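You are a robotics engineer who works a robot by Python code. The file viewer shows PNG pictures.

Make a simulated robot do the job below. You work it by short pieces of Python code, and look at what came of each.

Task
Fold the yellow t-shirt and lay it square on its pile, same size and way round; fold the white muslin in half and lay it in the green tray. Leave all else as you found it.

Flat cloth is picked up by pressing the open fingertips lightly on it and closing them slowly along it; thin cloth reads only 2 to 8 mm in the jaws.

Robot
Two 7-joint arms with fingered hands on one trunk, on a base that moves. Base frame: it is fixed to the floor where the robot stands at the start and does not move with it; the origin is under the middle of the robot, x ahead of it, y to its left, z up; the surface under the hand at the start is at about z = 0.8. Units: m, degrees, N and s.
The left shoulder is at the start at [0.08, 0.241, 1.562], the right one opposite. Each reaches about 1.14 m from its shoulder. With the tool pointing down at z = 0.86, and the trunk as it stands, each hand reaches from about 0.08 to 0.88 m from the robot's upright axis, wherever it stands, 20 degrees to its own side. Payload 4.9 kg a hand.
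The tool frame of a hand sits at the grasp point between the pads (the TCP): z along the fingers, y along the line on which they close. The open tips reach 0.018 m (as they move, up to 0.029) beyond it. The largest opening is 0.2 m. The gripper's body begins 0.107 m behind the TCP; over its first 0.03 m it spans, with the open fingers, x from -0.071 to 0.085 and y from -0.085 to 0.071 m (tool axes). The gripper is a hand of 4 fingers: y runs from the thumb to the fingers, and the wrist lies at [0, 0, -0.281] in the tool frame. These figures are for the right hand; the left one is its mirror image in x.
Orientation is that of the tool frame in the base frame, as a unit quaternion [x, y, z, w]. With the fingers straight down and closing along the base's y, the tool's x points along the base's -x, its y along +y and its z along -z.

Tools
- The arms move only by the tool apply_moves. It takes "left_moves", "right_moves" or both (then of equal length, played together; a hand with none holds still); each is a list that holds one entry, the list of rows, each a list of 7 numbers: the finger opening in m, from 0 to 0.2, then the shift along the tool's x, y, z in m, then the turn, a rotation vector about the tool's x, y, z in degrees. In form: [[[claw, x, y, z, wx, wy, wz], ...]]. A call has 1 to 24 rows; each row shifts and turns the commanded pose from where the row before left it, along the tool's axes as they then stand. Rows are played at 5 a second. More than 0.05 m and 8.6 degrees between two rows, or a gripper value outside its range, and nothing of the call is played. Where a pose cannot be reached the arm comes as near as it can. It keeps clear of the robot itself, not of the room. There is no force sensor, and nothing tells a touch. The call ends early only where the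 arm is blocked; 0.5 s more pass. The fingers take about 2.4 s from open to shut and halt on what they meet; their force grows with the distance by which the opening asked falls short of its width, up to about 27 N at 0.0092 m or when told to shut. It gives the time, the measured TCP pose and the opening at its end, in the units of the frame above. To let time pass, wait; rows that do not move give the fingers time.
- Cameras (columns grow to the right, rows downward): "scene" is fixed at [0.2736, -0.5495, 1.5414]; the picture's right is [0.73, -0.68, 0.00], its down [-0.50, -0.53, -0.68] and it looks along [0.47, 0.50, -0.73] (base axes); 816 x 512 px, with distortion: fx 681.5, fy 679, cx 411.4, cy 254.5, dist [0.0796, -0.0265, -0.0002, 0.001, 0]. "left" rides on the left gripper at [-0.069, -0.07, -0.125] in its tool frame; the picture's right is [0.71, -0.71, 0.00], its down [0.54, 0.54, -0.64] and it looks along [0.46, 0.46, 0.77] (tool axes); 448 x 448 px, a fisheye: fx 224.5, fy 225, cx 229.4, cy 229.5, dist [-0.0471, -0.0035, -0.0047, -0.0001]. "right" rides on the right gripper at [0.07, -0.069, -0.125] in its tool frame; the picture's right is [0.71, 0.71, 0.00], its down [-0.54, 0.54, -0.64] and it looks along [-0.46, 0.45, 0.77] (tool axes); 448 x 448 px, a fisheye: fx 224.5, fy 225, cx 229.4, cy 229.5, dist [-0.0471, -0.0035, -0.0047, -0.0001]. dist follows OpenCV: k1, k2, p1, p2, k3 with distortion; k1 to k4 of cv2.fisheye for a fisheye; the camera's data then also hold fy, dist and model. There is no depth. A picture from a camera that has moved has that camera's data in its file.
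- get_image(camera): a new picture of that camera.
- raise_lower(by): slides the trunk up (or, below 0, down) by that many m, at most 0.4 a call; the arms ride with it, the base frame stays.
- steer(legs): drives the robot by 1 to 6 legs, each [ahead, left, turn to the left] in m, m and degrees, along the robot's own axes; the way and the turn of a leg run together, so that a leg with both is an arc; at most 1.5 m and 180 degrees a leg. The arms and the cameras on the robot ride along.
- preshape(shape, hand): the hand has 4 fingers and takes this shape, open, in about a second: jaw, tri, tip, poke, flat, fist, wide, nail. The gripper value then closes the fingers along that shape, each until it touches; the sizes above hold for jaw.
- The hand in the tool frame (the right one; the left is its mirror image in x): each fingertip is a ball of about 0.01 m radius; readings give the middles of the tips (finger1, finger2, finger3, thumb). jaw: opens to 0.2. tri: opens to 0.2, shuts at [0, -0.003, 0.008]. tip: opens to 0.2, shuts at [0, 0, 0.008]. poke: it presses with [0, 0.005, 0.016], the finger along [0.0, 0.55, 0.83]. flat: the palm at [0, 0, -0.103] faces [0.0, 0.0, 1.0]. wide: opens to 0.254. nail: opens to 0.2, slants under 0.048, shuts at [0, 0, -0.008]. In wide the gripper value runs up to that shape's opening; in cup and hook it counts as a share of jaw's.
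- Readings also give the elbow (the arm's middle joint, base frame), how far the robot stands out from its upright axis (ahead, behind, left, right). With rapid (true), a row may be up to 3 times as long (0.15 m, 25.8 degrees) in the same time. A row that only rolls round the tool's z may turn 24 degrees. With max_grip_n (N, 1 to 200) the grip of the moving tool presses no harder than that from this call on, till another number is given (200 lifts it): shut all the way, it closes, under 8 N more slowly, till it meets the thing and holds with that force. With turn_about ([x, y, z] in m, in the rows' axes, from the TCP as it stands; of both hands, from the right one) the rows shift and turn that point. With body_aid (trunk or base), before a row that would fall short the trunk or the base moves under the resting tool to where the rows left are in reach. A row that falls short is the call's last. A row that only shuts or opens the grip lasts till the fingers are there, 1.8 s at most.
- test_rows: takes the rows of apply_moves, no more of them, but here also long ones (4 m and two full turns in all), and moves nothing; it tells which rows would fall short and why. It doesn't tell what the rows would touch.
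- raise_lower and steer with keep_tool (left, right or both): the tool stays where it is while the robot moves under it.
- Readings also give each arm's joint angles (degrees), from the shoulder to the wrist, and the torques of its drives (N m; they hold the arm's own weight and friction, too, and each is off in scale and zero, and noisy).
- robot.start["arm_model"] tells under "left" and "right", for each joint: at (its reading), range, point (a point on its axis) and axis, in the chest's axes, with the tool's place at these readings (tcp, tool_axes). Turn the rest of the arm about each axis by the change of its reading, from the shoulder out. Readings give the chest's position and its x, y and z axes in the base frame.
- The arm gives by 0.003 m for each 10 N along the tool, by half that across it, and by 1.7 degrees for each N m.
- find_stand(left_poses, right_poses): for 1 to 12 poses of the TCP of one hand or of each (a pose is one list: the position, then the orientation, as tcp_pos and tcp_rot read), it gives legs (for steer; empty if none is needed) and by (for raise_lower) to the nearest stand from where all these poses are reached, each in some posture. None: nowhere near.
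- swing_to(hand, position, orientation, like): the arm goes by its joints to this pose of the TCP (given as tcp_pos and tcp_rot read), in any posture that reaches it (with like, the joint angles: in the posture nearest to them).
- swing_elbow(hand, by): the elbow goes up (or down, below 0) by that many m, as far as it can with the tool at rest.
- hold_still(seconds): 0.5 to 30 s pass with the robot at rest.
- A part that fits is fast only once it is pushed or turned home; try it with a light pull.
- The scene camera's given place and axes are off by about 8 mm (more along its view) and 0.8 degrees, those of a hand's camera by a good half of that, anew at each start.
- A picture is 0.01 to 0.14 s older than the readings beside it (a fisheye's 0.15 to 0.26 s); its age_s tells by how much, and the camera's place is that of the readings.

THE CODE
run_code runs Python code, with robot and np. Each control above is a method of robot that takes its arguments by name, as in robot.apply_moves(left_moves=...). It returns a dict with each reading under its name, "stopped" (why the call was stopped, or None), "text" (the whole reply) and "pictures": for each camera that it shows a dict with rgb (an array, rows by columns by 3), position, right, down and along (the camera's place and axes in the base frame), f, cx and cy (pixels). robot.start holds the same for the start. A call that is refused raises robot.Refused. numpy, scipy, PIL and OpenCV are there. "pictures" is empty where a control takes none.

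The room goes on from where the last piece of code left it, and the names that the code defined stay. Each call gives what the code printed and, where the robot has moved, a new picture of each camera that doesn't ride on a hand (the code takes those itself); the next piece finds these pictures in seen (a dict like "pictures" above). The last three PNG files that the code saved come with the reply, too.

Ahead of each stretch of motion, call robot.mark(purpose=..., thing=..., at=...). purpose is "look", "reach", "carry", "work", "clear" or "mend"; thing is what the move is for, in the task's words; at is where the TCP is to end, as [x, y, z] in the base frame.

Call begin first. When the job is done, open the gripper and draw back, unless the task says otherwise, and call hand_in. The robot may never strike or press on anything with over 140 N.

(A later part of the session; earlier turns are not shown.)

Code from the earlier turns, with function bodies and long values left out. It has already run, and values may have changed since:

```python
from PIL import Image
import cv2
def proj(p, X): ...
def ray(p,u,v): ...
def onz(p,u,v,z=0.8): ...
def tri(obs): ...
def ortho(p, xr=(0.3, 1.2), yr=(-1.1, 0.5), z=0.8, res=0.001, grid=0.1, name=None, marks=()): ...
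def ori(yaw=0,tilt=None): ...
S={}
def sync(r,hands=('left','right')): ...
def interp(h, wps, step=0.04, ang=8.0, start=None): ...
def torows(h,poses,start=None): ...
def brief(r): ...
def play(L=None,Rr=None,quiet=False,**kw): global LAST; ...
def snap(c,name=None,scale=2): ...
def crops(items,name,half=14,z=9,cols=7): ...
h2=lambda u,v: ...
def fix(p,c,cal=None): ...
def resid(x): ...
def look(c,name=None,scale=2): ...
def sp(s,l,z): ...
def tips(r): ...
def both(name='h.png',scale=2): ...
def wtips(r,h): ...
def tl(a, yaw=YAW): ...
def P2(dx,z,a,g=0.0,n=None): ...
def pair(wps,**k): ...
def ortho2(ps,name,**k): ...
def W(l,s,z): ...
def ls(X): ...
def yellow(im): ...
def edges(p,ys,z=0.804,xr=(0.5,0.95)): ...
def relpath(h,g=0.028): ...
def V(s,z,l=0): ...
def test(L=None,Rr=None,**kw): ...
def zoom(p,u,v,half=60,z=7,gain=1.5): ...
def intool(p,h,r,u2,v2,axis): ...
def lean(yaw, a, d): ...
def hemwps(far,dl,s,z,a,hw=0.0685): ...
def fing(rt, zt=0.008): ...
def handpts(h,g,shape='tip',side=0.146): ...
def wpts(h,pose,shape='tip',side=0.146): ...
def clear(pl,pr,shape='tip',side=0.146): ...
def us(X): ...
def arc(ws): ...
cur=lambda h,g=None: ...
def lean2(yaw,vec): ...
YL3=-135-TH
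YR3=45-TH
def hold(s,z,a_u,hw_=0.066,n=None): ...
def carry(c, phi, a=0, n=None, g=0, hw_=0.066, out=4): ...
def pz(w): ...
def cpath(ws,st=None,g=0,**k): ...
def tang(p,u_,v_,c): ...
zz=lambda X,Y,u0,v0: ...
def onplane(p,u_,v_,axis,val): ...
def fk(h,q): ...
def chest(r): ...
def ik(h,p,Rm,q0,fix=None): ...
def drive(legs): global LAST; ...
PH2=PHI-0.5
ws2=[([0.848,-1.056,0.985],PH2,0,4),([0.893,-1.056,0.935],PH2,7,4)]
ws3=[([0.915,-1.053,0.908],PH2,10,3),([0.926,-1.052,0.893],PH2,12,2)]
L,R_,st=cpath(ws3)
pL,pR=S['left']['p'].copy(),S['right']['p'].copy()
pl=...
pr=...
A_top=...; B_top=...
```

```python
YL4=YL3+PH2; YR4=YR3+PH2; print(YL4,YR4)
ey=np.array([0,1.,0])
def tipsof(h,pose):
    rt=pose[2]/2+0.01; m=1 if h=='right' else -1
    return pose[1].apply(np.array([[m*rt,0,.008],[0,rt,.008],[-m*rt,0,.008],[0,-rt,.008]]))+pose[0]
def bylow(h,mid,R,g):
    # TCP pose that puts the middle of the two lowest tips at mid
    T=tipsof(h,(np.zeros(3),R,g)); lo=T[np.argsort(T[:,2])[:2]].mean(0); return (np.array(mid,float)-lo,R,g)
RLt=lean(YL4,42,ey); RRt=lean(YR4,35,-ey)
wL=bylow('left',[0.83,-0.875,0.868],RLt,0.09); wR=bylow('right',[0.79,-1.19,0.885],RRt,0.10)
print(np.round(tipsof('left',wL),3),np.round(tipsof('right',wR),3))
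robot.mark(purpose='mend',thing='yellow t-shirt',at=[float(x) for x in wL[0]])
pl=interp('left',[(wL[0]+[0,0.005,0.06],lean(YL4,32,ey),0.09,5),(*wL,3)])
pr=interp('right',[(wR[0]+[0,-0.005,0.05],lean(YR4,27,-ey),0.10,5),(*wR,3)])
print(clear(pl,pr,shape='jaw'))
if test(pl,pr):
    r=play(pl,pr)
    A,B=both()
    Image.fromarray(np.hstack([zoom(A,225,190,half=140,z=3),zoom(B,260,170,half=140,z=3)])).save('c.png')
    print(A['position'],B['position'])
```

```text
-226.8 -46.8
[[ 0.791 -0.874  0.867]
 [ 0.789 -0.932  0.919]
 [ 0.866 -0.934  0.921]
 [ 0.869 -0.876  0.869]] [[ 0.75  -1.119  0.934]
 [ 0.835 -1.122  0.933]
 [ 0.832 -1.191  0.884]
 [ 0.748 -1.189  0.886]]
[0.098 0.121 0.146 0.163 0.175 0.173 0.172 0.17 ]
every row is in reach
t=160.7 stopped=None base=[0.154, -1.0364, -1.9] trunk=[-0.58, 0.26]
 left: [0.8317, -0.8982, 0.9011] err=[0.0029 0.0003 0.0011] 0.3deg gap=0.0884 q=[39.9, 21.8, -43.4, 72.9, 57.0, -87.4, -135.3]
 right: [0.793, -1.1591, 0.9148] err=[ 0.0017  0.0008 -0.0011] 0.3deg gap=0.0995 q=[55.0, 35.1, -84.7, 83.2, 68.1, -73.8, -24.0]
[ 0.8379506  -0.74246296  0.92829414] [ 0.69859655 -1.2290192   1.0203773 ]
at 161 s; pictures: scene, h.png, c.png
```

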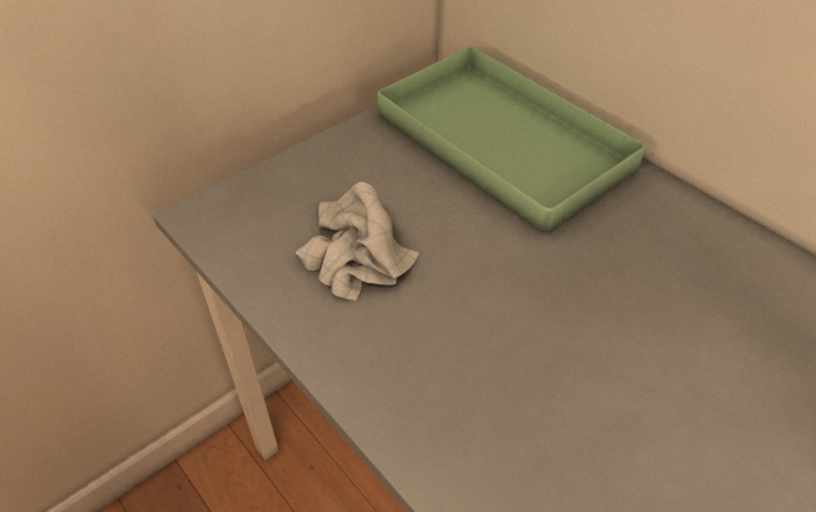

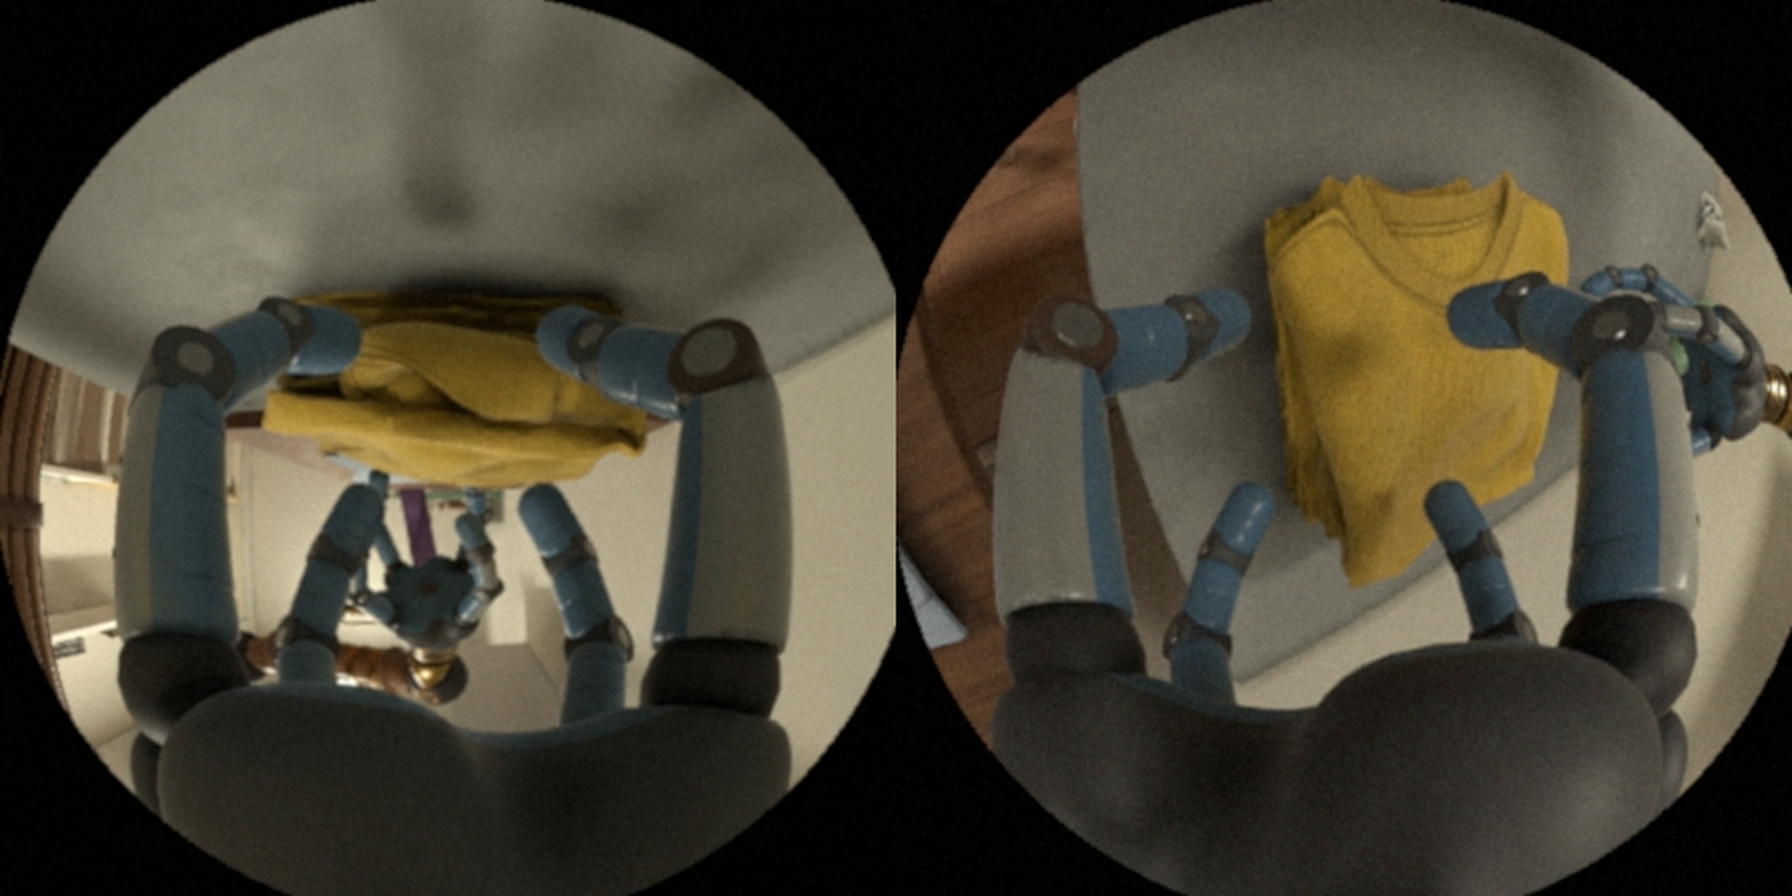

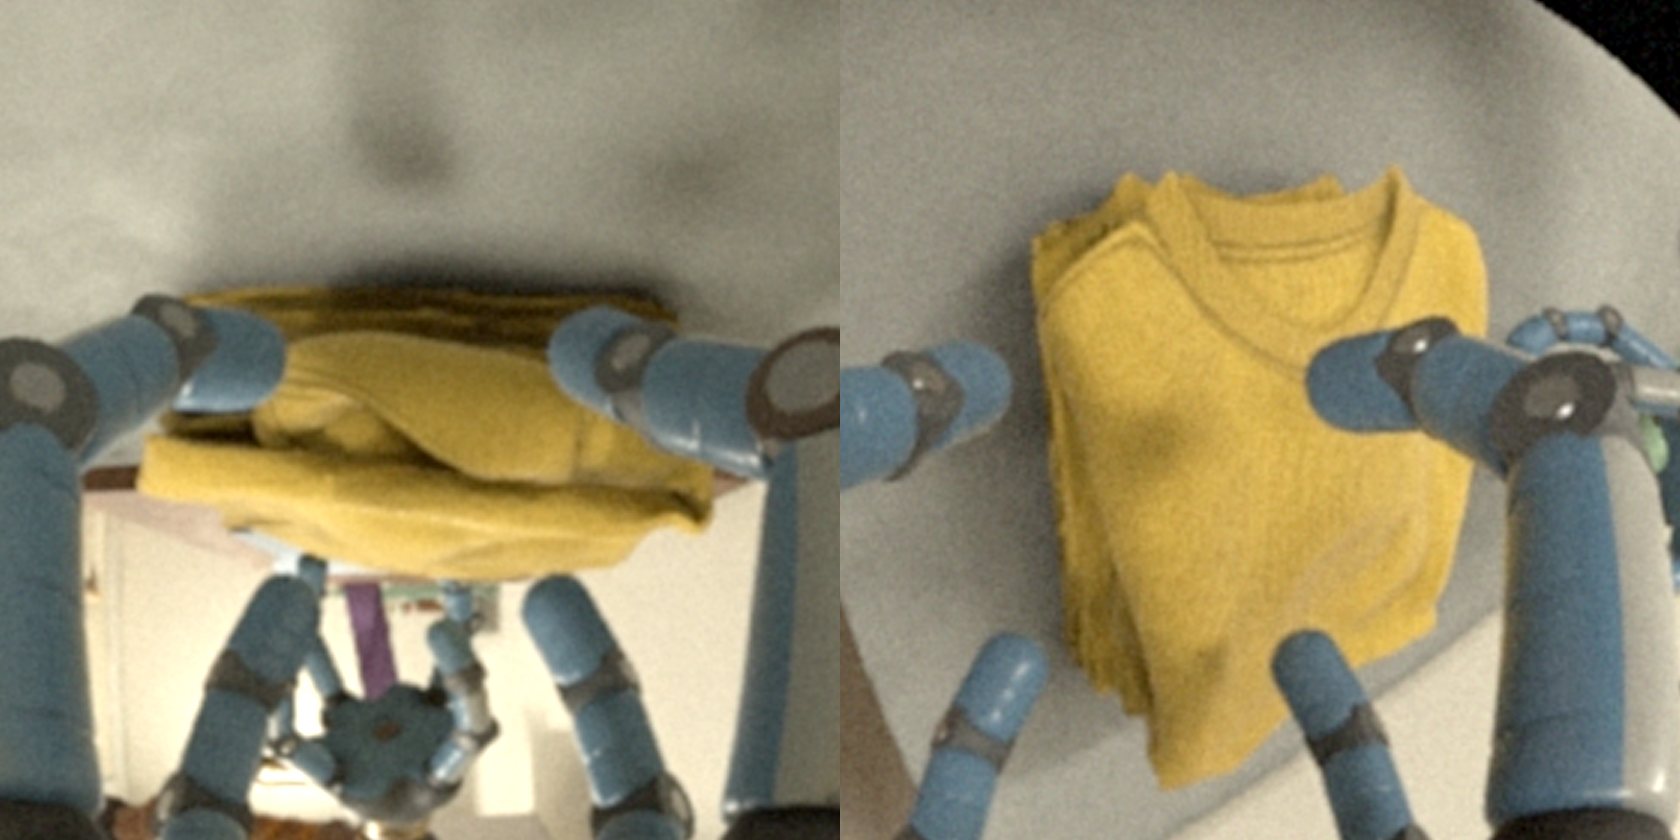

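```python
def elev(p,y,xr=(0.68,0.98),zr=(0.79,0.93),res=0.0003,marks=()):
    xs=np.arange(xr[0],xr[1],res); zs=np.arange(zr[1],zr[0],-res); ZZ,XX=np.meshgrid(zs,xs,indexing='ij')
    uv=proj(p,np.stack([XX,np.full_like(XX,y),ZZ],-1)).astype(np.float32)
    im=cv2.remap(p['rgb'],uv[...,0],uv[...,1],cv2.INTER_CUBIC); im=np.clip(255*(im/255.)**0.8*1.25,0,255).astype(np.uint8); ov=im.copy()
    for x in np.arange(0.7,xr[1],0.05):
        c=int((x-xr[0])/res); cv2.line(ov,(c,0),(c,im.shape[0]),(0,255,255),1); cv2.putText(im,f'{x:.2f}',(c+2,12),0,0.45,(255,0,0),1)
    for z in np.arange(0.8,zr[1],0.02):
        c=int((zr[1]-z)/res); cv2.line(ov,(0,c),(im.shape[1],c),(0,255,255),1); cv2.putText(im,f'{z:.2f}',(2,c-2),0,0.45,(255,0,0),1)
    return cv2.addWeighted(ov,0.3,im,0.7,0)
Image.fromarray(np.vstack([elev(A,-0.93),elev(A,-0.955),elev(B,-1.15)])).save('c.png')
print('collar-half left corner',tri([(A,*h2(266,410)),(A_top,*h2(288,310))]))
print('far-left corner',tri([(A,*h2(644,450)),(B,*h2(1534-896,472))]))
print('far-right corner',tri([(B,*h2(1352-896,587)),(B_top,*h2(1340-896,403))]))
print('collar R',tri([(B,*h2(1360-896,176)),(B_top,*h2(1380-896,70))]),'collar L',tri([(B,*h2(1507-896,172)),(B_top,*h2(1546-896,87))]))
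print('neck',tri([(B,*h2(1445-896,305)),(B_top,*h2(1492-896,184))]))
```

```text
collar-half left corner (array([ 0.73955341, -0.94045996,  0.87308219]), array([0.0008, 0.0008]))
far-left corner (array([ 0.93110003, -0.96345806,  0.89357704]), array([0.0007, 0.0007]))
far-right corner (array([ 0.92833722, -1.14572562,  0.89040545]), array([0.0011, 0.0011]))
collar R (array([ 0.70739751, -1.11610936,  0.86823909]), array([0.0006, 0.0006])) collar L (array([ 0.70278808, -1.01045615,  0.8644913 ]), array([0.0007, 0.0007]))
neck (array([ 0.78459207, -1.04458827,  0.85240772]), array([0.0025, 0.0025]))
at 161 s; pictures: c.png
```

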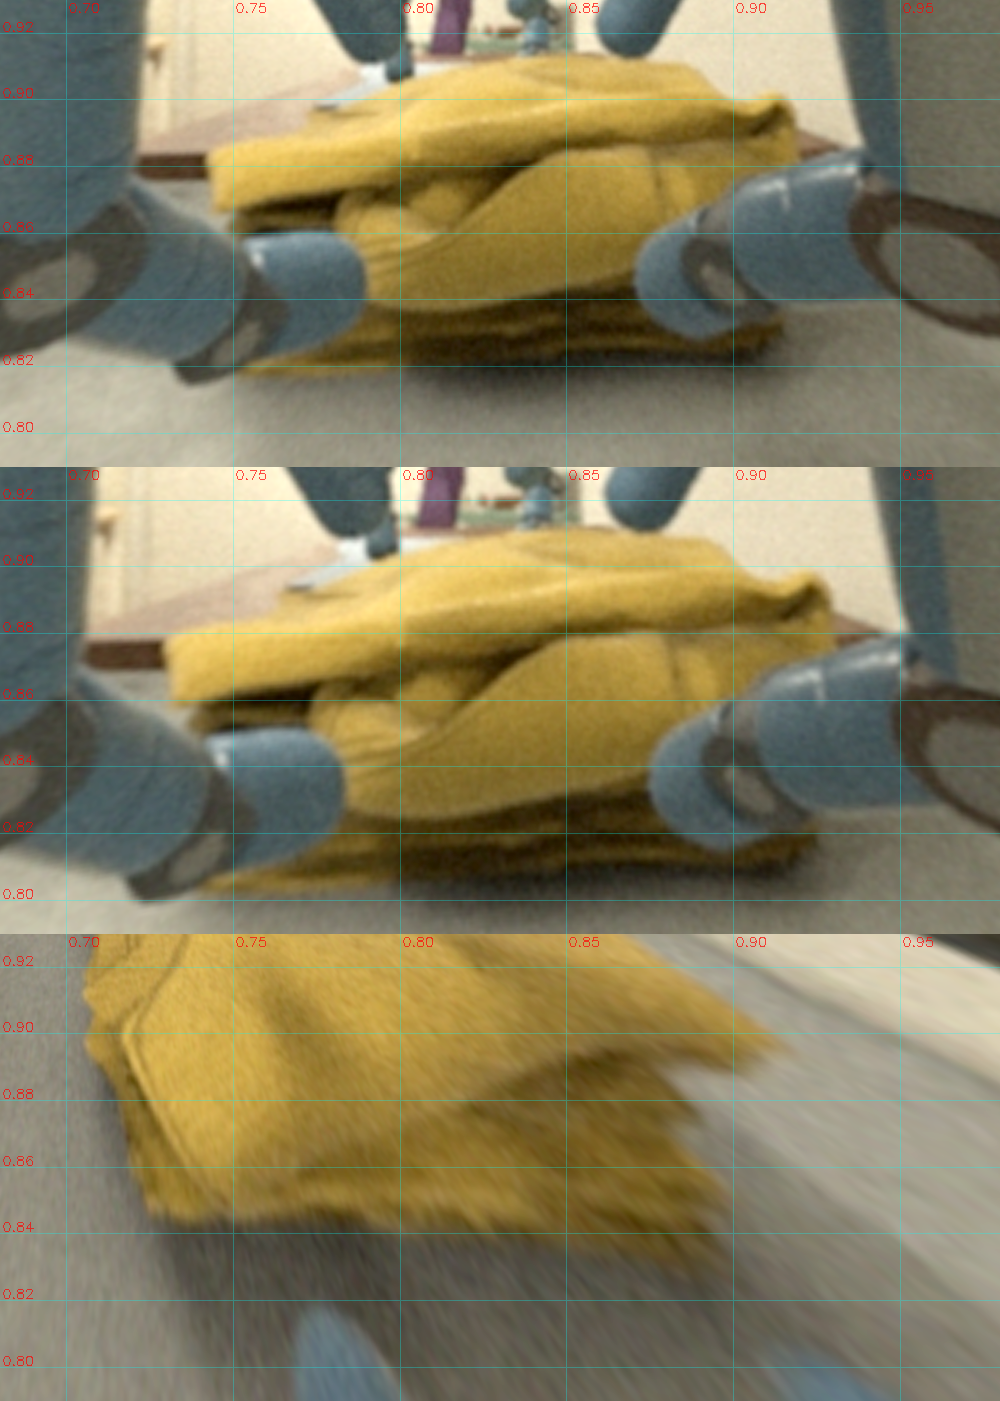

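```python
RLt=lean(YL4,52,ey)
PRp=np.array([0.768,-0.988,0.8835]); RRp=lean(YR4,4,-ey)
robot.mark(purpose='mend',thing='yellow t-shirt',at=[float(x) for x in PRp])
pl=interp('left',[([0.825,-0.845,0.885],RLt,0.05,5)])
pr=interp('right',[([0.785,-1.14,0.955],lean(YR4,25,-ey),0.08,2),([0.77,-1.02,0.955],lean(YR4,8,-ey),0.045,4),(PRp+[0,0,0.04],RRp,0.045,2),(PRp,None,None,3)])
print(clear(pl,pr,shape='jaw'))
if test(pl,pr):
    r=play(pl,pr); tips(r)
    A,B=both()
```

```text
[0.178 0.188 0.173 0.159 0.146 0.12  0.099 0.077 0.073 0.069 0.064]
every row is in reach
t=163.4 stopped=None base=[0.154, -1.0364, -1.9] trunk=[-0.58, 0.26]
 left: [0.8279, -0.8438, 0.8868] err=[0.0029 0.0012 0.0018] 0.1deg gap=0.0496 q=[41.9, 24.5, -39.1, 60.8, 66.9, -88.9, -148.0]
 right: [0.7705, -0.9864, 0.887] err=[0.0025 0.0016 0.0035] 0.2deg gap=0.0456 q=[18.0, 43.4, -86.2, 78.7, 45.4, -80.9, 16.1]
left tips [[-0.0343, -0.0002, 0.0077], [0.0005, 0.0353, 0.0076], [0.0342, 0.0003, 0.0083], [0.0002, -0.0353, 0.0078]] tau [-0.49, 16.6, 5.58, 9.48, 1.33, -0.29, -0.26]
right tips [[0.0326, -0.0003, 0.0082], [0.0, 0.0321, 0.0084], [-0.031, 0.0002, 0.0072], [0.0002, -0.0319, 0.0082]] tau [-2.21, 20.48, 5.74, 6.83, 0.5, 0.28, 0.0]
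at 164 s; pictures: scene, h.png
```

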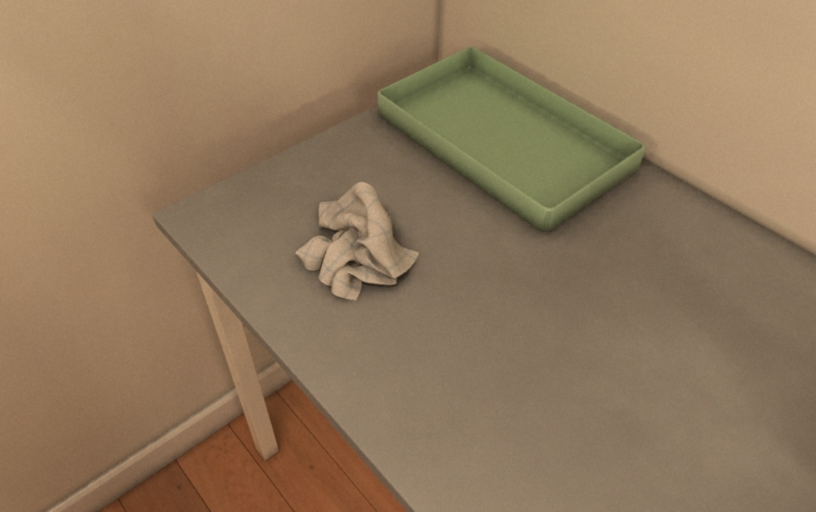

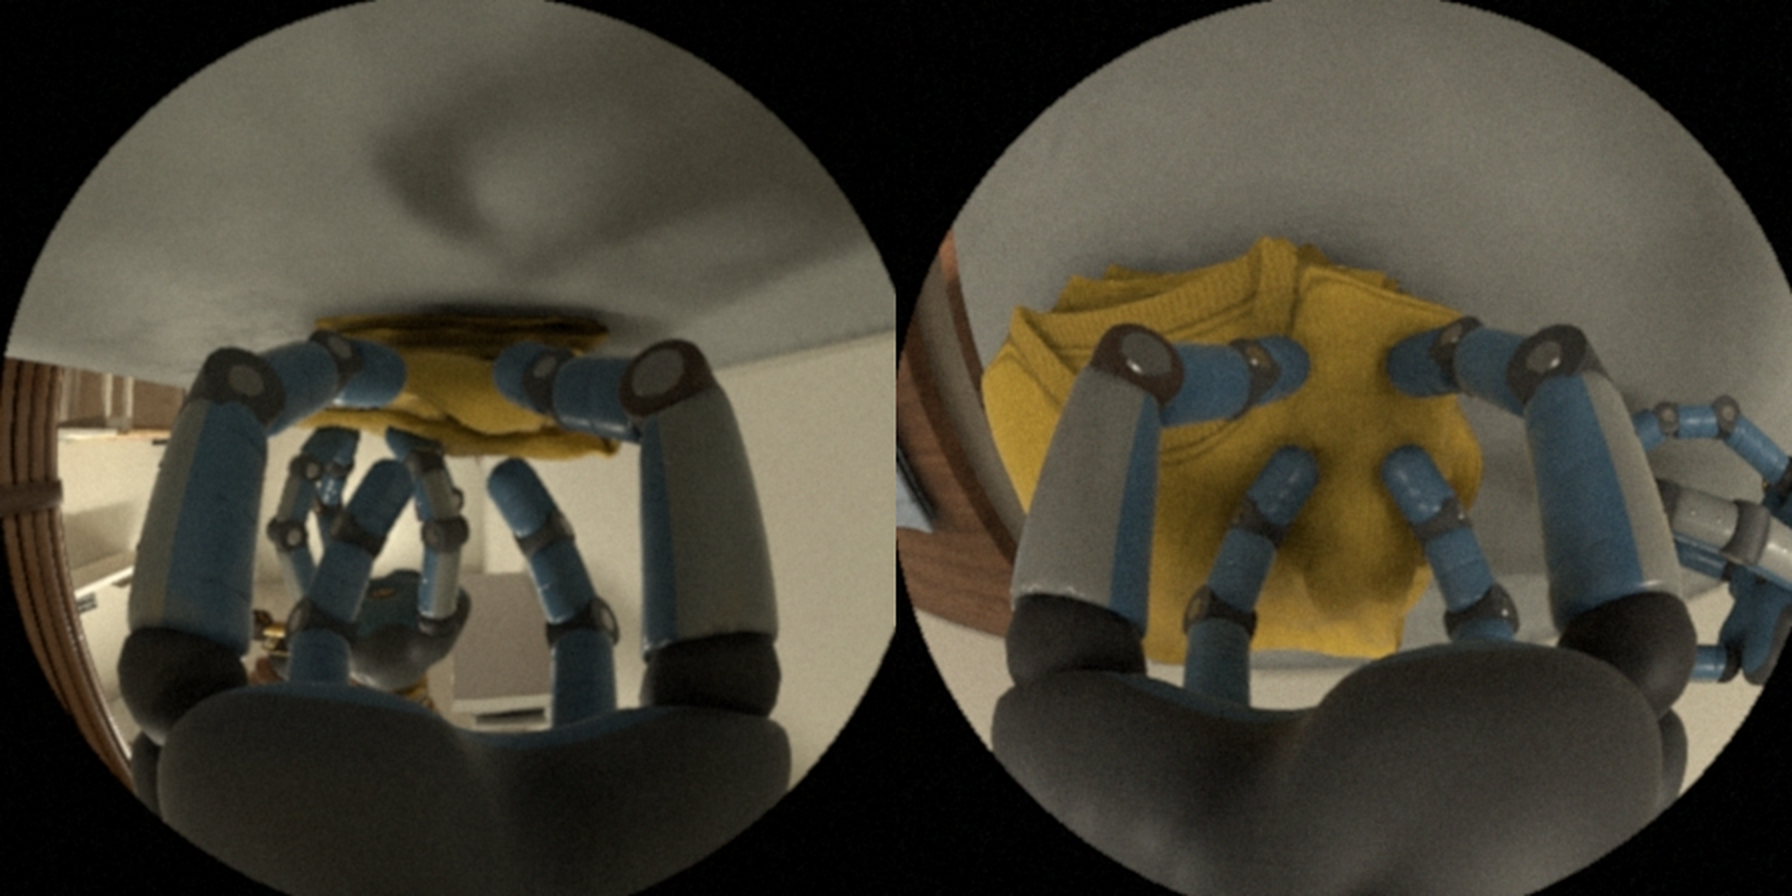

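```python
pr=interp('right',[(PRp+[0,0,0.0005],None,0.0,9),(None,None,0,1)])
r=play(None,pr,quiet=True); print(r['right_finger_gap'],r['right_fingertips'])
pr=interp('right',[(PRp+[0.002,-0.004,0.025],lean(YR4,10,-ey),0,2),([0.778,-1.012,0.94],lean(YR4,22,-ey),0,3)])
r=play(None,pr); tips(r)
A,B=both()
Image.fromarray(np.vstack([elev(A,-0.95,zr=(0.79,0.98))])).save('c.png')
```

```text
0.0235 [[0.0097, -0.0022, 0.0016], [-0.0015, 0.0104, 0.002], [-0.0084, -0.0015, -0.0001], [0.0002, -0.0132, 0.003]]
t=168.9 stopped=None base=[0.154, -1.0364, -1.9] trunk=[-0.58, 0.26]
 left: [0.8285, -0.8438, 0.8865] err=[0.0035 0.0012 0.0015] 0.3deg gap=0.0496 q=[42.0, 24.5, -39.1, 61.1, 66.9, -89.1, -147.9]
 right: [0.7799, -1.0116, 0.9402] err=[0.0019 0.0004 0.0002] 0.0deg gap=0.0233 q=[34.5, 39.2, -84.9, 89.1, 53.6, -75.8, 4.4]
left tips [[-0.0343, -0.0002, 0.0077], [0.0005, 0.0353, 0.0076], [0.0342, 0.0003, 0.0083], [0.0002, -0.0353, 0.0078]] tau [0.35, 15.71, 5.3, 9.6, 1.22, -0.46, -0.27]
right tips [[0.0097, -0.0022, 0.0016], [-0.0015, 0.0104, 0.002], [-0.0084, -0.0015, -0.0001], [-0.0004, -0.012, 0.0035]] tau [-1.36, 21.75, 8.93, 10.31, 0.53, 0.46, 0.01]
at 169 s; pictures: scene, h.png, c.png
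```

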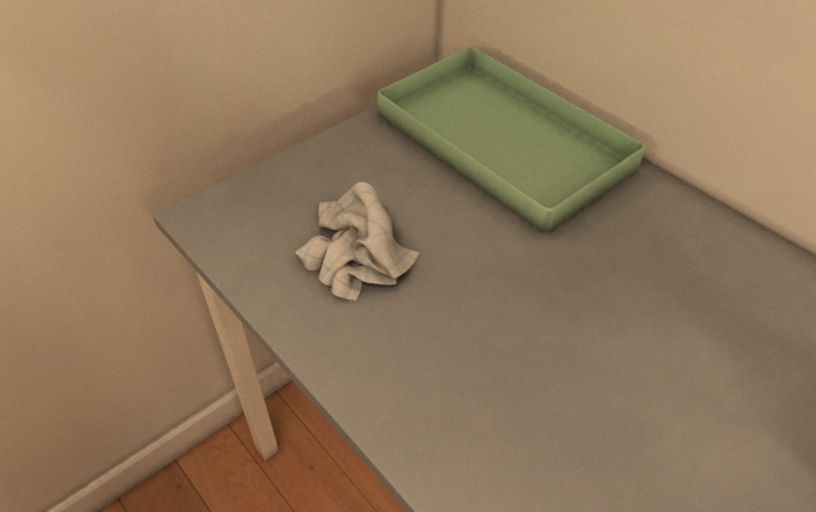

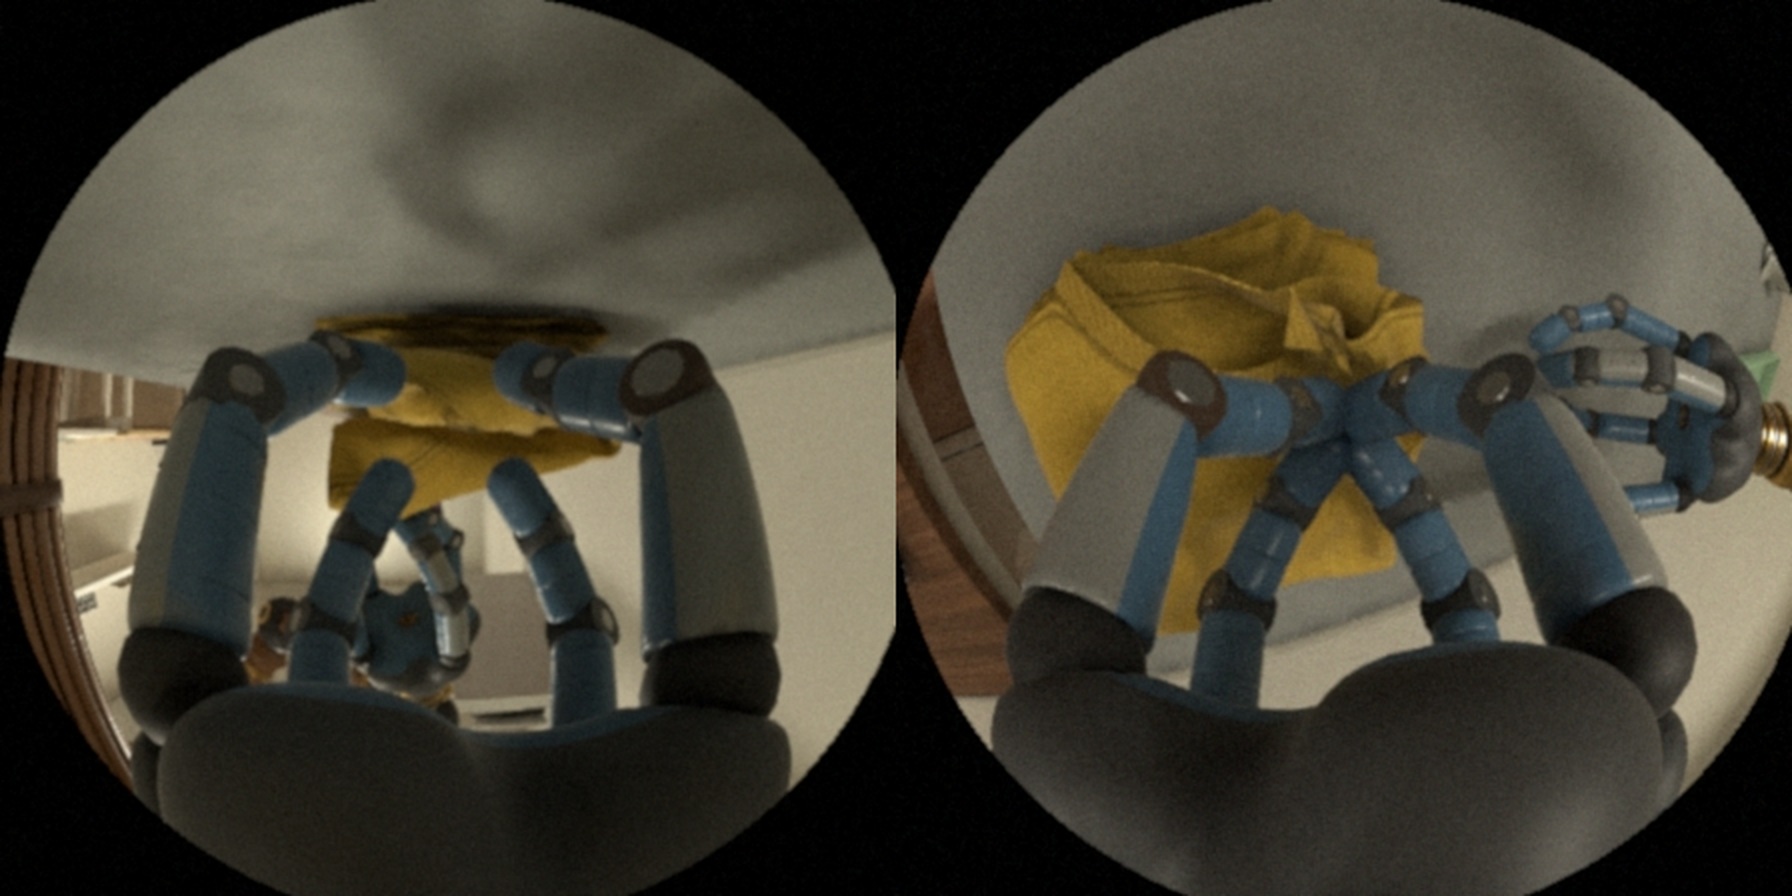

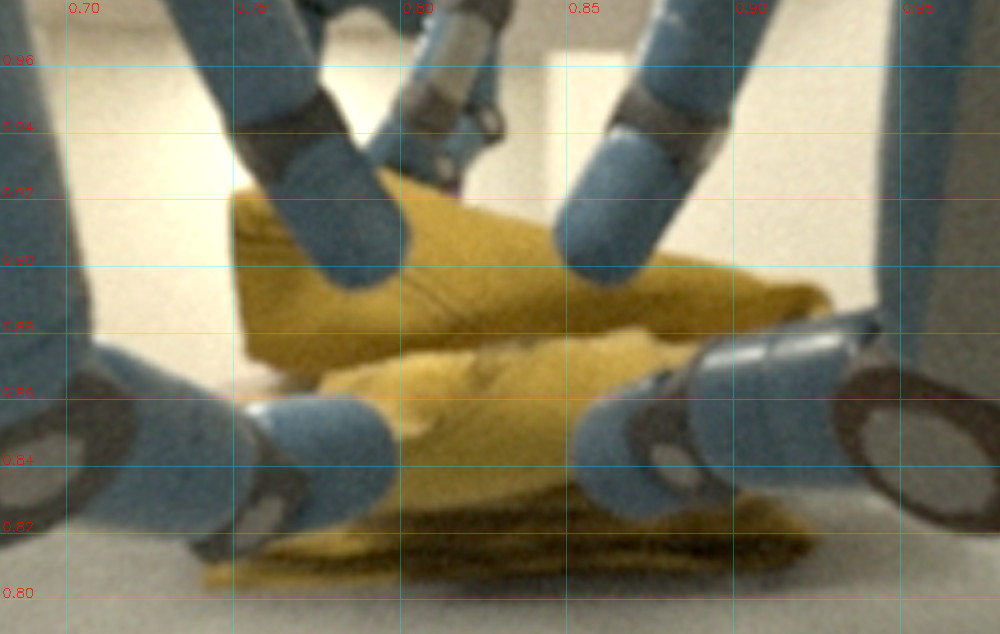

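```python
import inspect
A,B=both('now')
print({h:(S[h]['p'],S[h]['g']) for h in S})
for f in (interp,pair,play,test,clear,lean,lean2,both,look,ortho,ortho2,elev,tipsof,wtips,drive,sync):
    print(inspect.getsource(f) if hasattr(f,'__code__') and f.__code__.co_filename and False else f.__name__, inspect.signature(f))
```

```text
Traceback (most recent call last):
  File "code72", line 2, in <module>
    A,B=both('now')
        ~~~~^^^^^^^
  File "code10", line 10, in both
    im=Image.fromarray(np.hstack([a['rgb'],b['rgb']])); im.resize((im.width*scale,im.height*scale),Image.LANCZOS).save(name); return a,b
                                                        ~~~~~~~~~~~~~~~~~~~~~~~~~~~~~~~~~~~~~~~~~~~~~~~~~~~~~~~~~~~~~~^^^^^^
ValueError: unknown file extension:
at 169 s; pictures: none, as the robot has not moved
```

```python
import inspect
A,B=both('now.png')
C=look('scene','sc.png')
print({h:(S[h]['p'],S[h]['g']) for h in S})
```

```text
{'left': (array([ 0.825, -0.845,  0.885]), 0.05), 'right': (array([ 0.778, -1.012,  0.94 ]), 0.0)}
<lambda> (u, v)
at 169 s; pictures: now.png, sc.png
```

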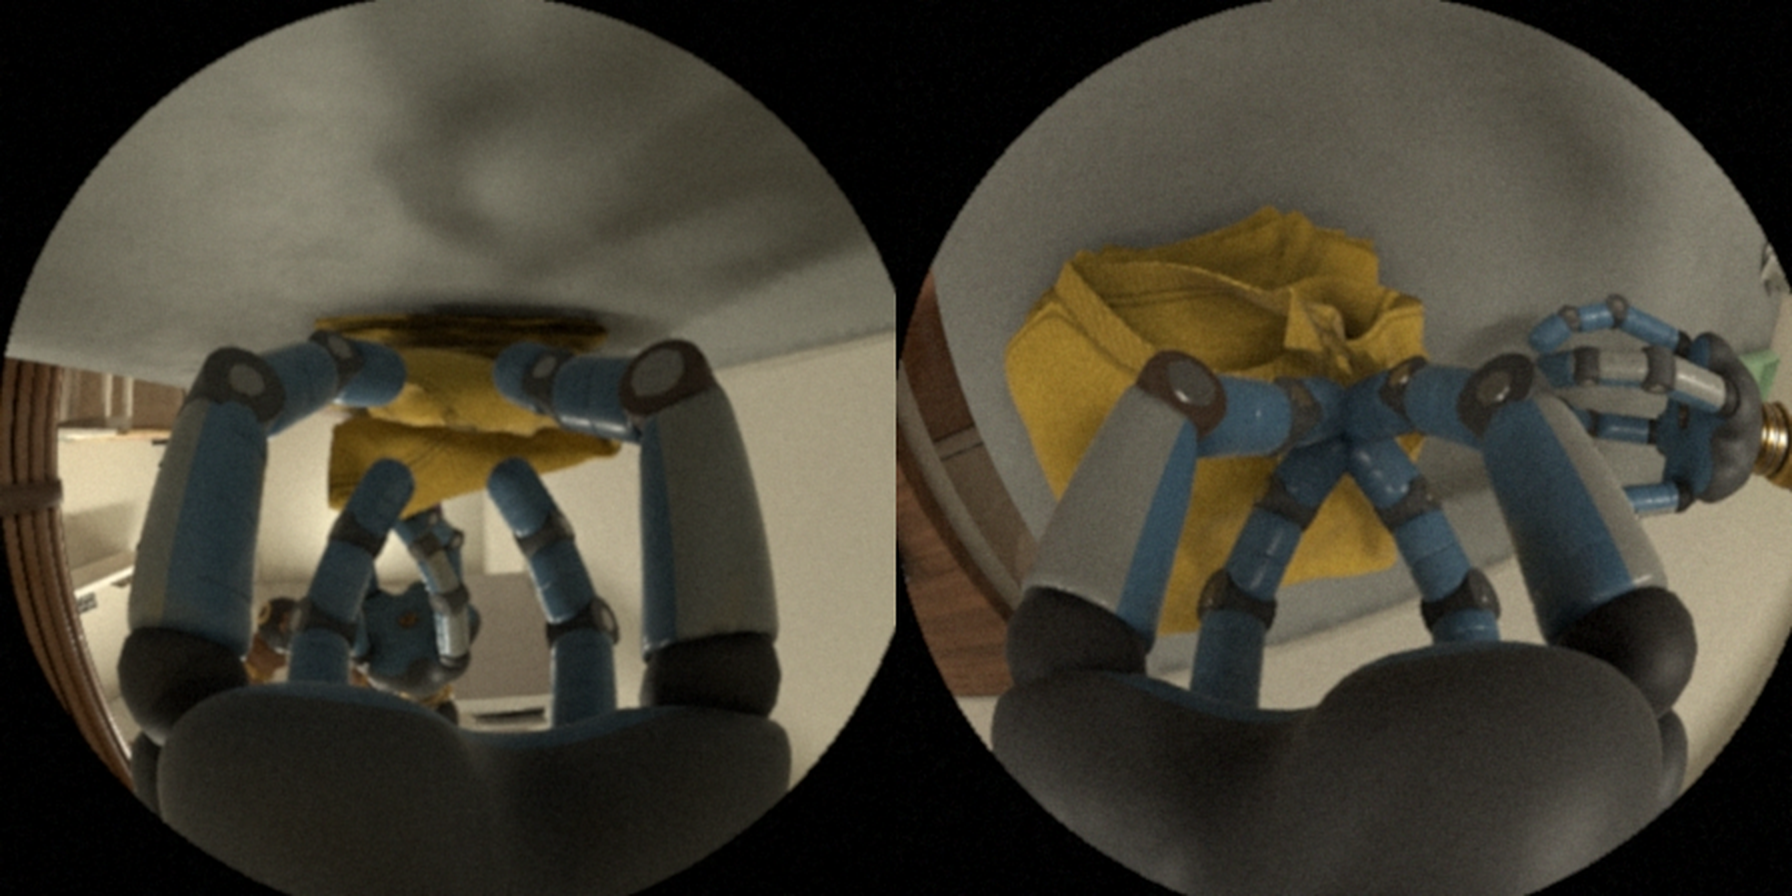

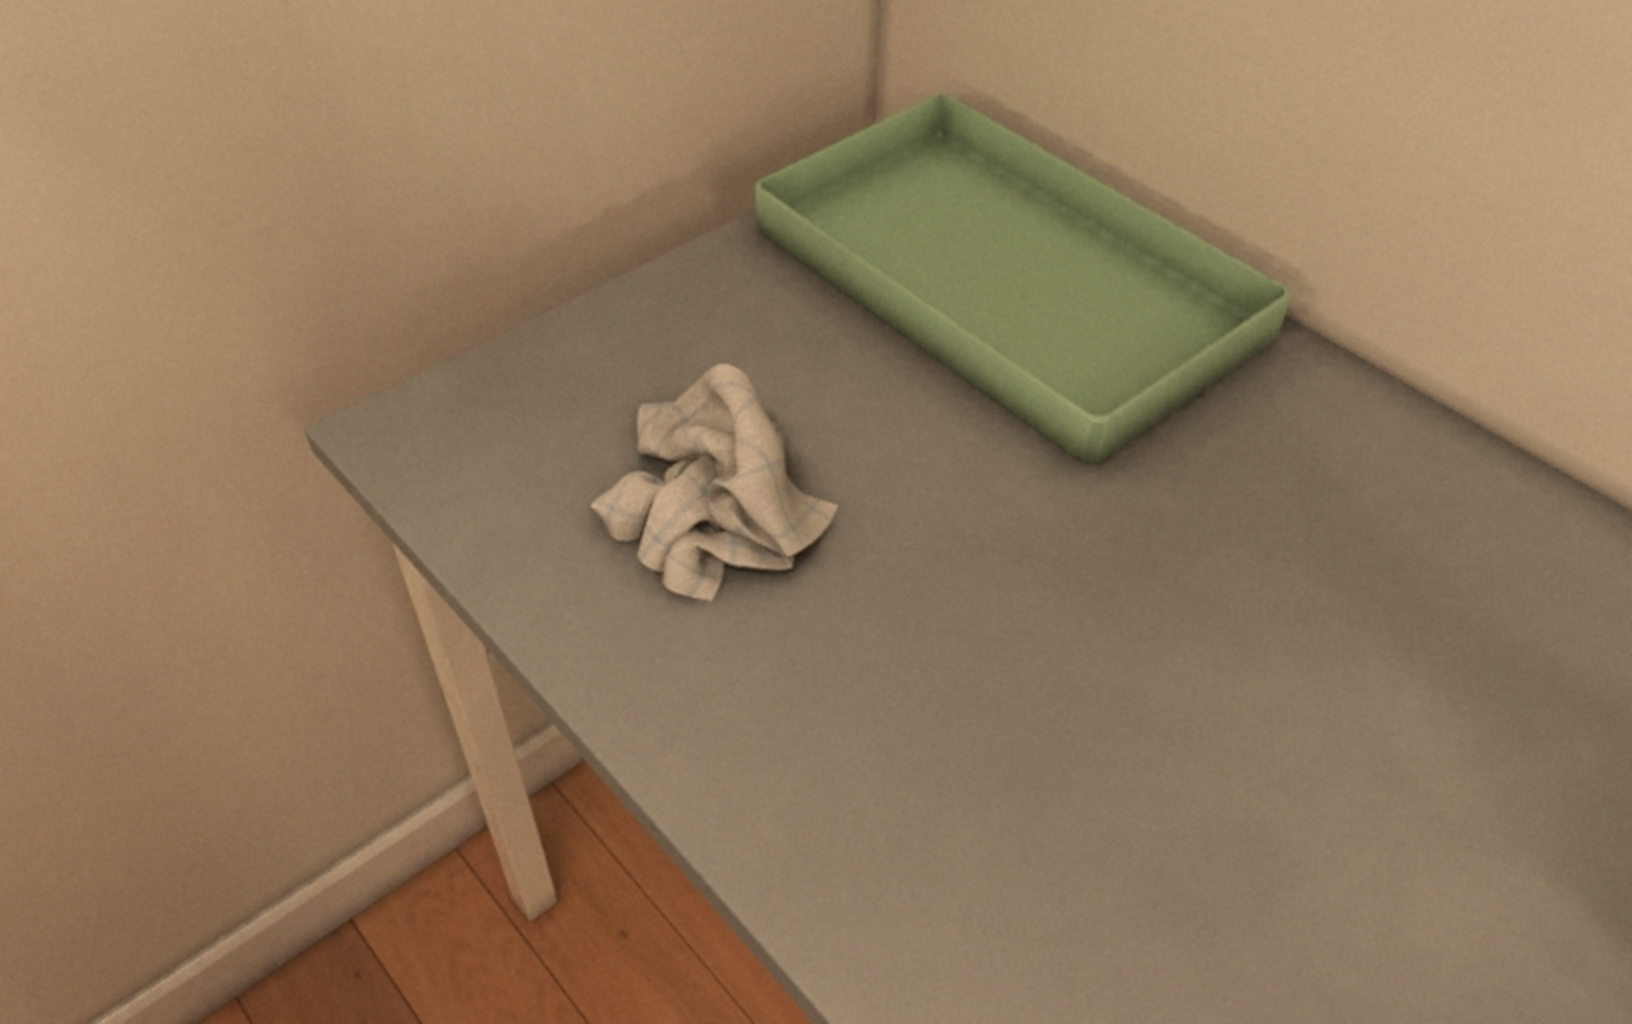

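```python
e=elev(A,-0.93,xr=(0.66,1.0),zr=(0.79,0.97),res=0.0003)
print(type(e))
(e if isinstance(e,Image.Image) else Image.fromarray(e)).save('e.png')
z=zoom(B,160,190,half=110,z=5)
(z if isinstance(z,Image.Image) else Image.fromarray(z)).save('z.png')
print(tipsof('left',(np.array([0.825,-0.928,0.855]),lean(YL4,52,ey),0.05)))
print(A['position'],B['position'])
```

```text
<class 'numpy.ndarray'>
[[ 0.80104085 -0.91859616  0.82996948]
 [ 0.7994861  -0.94905481  0.86895478]
 [ 0.84895915 -0.95001201  0.87017994]
 [ 0.8505139  -0.91955336  0.83119464]]
[ 0.83425187 -0.68581171  0.88687901] [ 0.68509595 -1.0553842   1.05921232]
at 169 s; pictures: e.png, z.png
```

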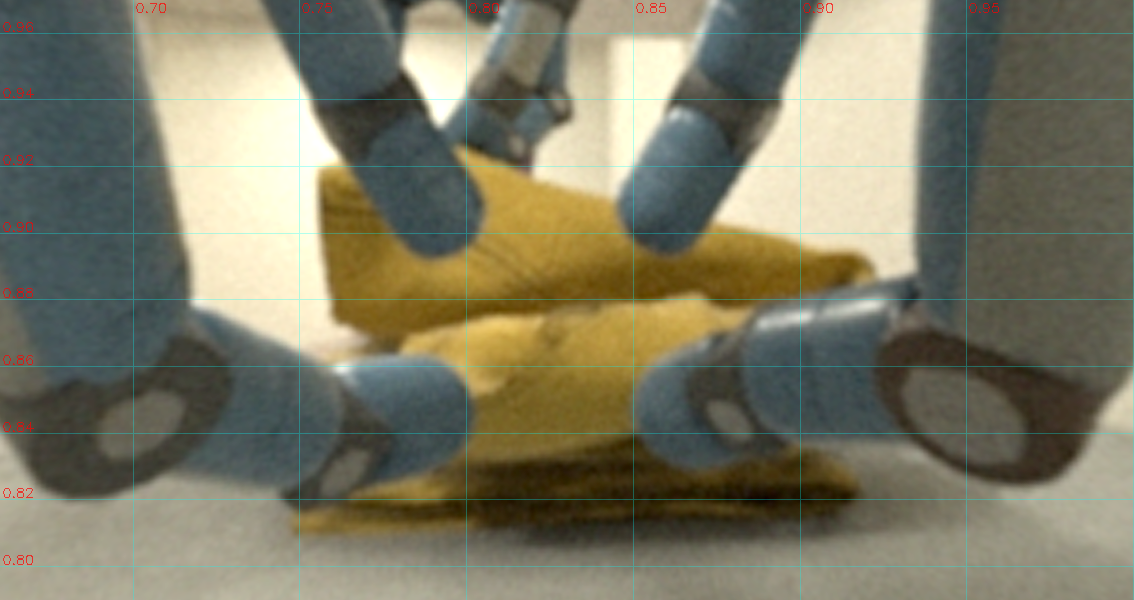

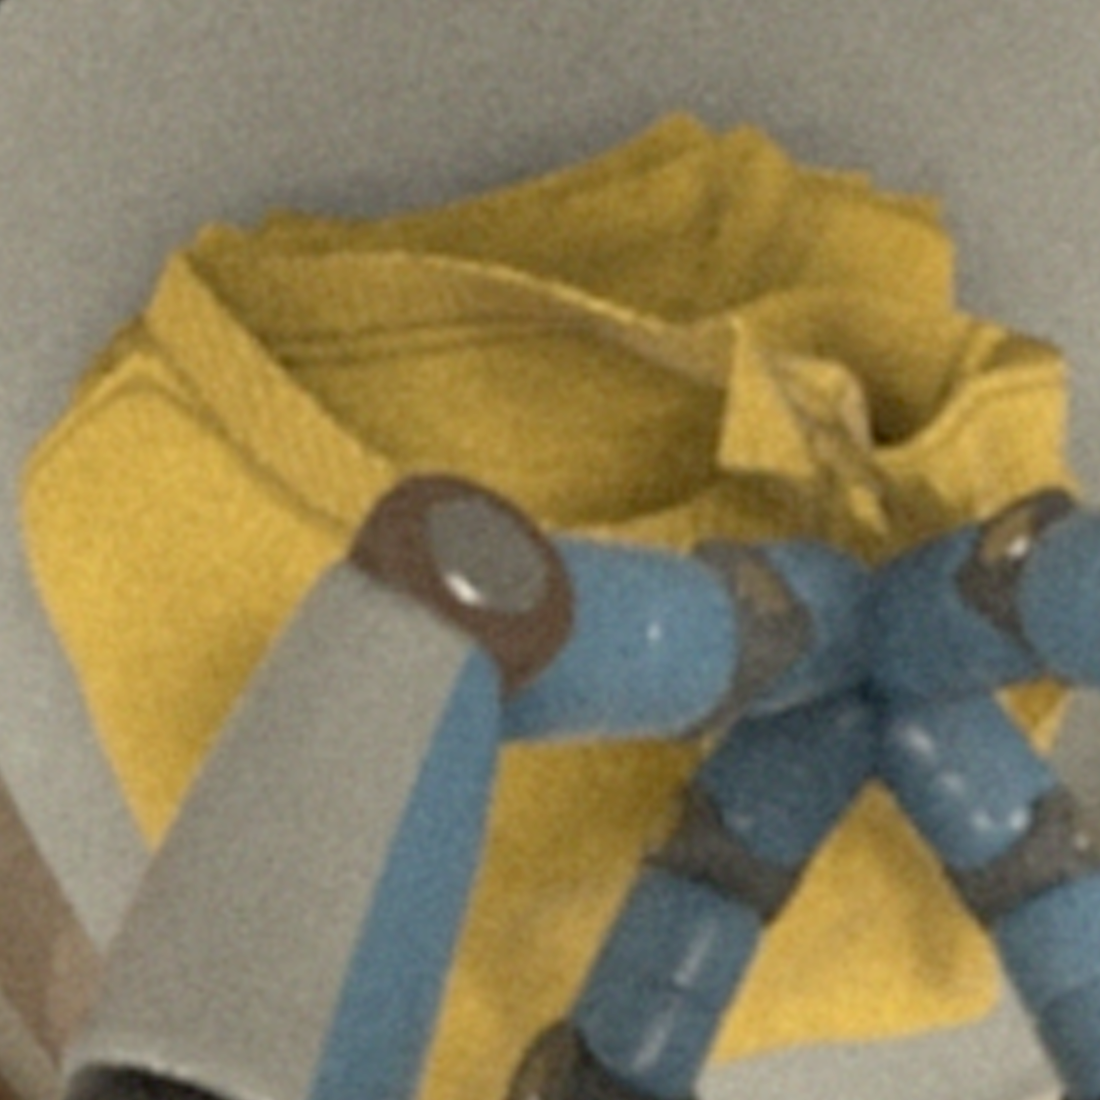

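```python
RL=lean(YL4,54,ey); RR=lean(YR4,28,-ey)
pr=np.array([0.782,-1.02,0.95])
print(clear((np.array([0.825,-0.985,0.888]),RL,0.0),(pr,RR,0.0),shape='jaw'))
L=interp('left',[(np.array([0.825,-0.89,0.86]),RL,0.06,2),(np.array([0.825,-0.928,0.857]),RL,0.06,2)])
Rr=interp('right',[(pr,RR,0.0,len(L))])
print(len(L),len(Rr),test(L,Rr))
```

```text
Traceback (most recent call last):
  File "code75", line 3, in <module>
    print(clear((np.array([0.825,-0.985,0.888]),RL,0.0),(pr,RR,0.0),shape='jaw'))
          ~~~~~^^^^^^^^^^^^^^^^^^^^^^^^^^^^^^^^^^^^^^^^^^^^^^^^^^^^^^^^^^^^^^^^^
  File "code42", line 21, in clear
    n=max(len(pl),len(pr)); pl=pl+[pl[-1]]*(n-len(pl)); pr=pr+[pr[-1]]*(n-len(pr)); out=[]
                               ~~^~~~~~~~~~~~~~~~~~~~~
TypeError: can only concatenate tuple (not "list") to tuple
at 169 s; pictures: none, as the robot has not moved
```

```python
print(clear([(np.array([0.825,-0.985,0.888]),RL,0.0)],[(pr,RR,0.0)],shape='jaw'))
L=interp('left',[(np.array([0.825,-0.89,0.86]),RL,0.06,2),(np.array([0.825,-0.928,0.857]),RL,0.06,2)])
Rr=interp('right',[(pr,RR,0.0,len(L))])
print(type(L),L[0],len(L),len(Rr),test(L,Rr))
print(tipsof('left',L[-1]))
```

```text
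[0.013]
every row is in reach
<class 'list'> (array([ 0.825 , -0.8675,  0.8725]), Rotation.from_matrix(array([[ 6.84547106e-01, -7.28968627e-01,  5.55111512e-17],
                            [-4.38704271e-01, -4.11970732e-01, -7.98635510e-01],
                            [ 5.82180232e-01,  5.46703627e-01, -6.01815023e-01]])), 0.055) 4 4 True
[[ 0.79761812 -0.91733306  0.8287078 ]
 [ 0.79584125 -0.9505668   0.87445013]
 [ 0.85238188 -0.95161122  0.87588764]
 [ 0.85415875 -0.91837747  0.83014531]]
at 169 s; pictures: scene
```

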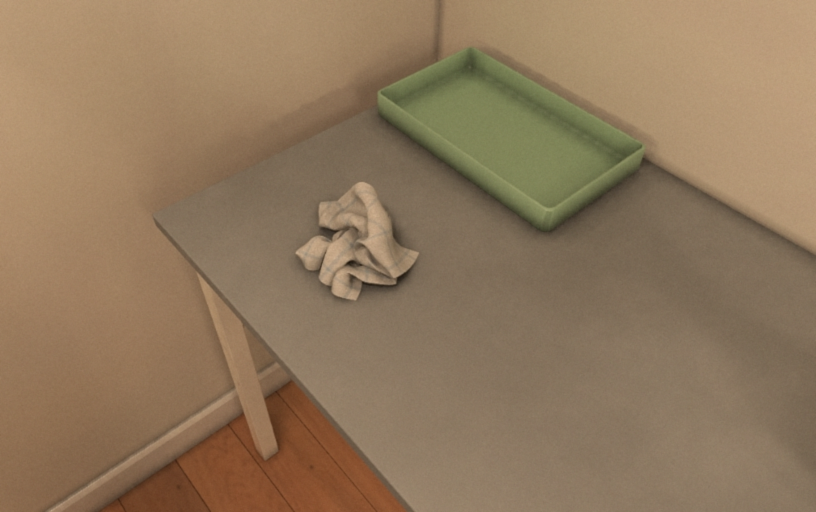

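```python
robot.mark(purpose='mend',thing='yellow t-shirt (unrolled left flap)',at=[0.825,-0.93,0.857])
pg=np.array([0.825,-0.931,0.857])
L=interp('left',[(np.array([0.825,-0.89,0.863]),RL,0.06,2),(pg,RL,0.06,2),(pg,RL,0.0,7),(pg,RL,0.0,1)])
Rr=interp('right',[(pr,RR,0.0,4),(pr,RR,0.0,len(L)-4)])
r=play(L,Rr)
A,B=both('now.png')
Image.fromarray(elev(A,-0.95,xr=(0.66,1.0),zr=(0.79,0.97),res=0.0003)).save('e.png')
print(wtips(r,'left'))
```

```text
t=173.7 stopped=None base=[0.154, -1.0364, -1.9] trunk=[-0.58, 0.26]
 left: [0.8279, -0.9302, 0.8581] err=[0.0029 0.0008 0.0011] 0.3deg gap=0.021 q=[34.0, 22.9, -38.6, 57.8, 69.2, -81.4, -147.7]
 right: [0.7839, -1.0195, 0.9503] err=[0.0019 0.0005 0.0003] 0.4deg gap=0.0233 q=[38.6, 37.4, -83.8, 89.5, 57.9, -73.8, -1.4]
[[ 0.82007324 -0.92804997  0.84855541]
 [ 0.82006562 -0.93884026  0.86319199]
 [ 0.83375618 -0.93617876  0.86152922]
 [ 0.83771793 -0.927171    0.84830595]]
at 175 s; pictures: scene, now.png, e.png
```

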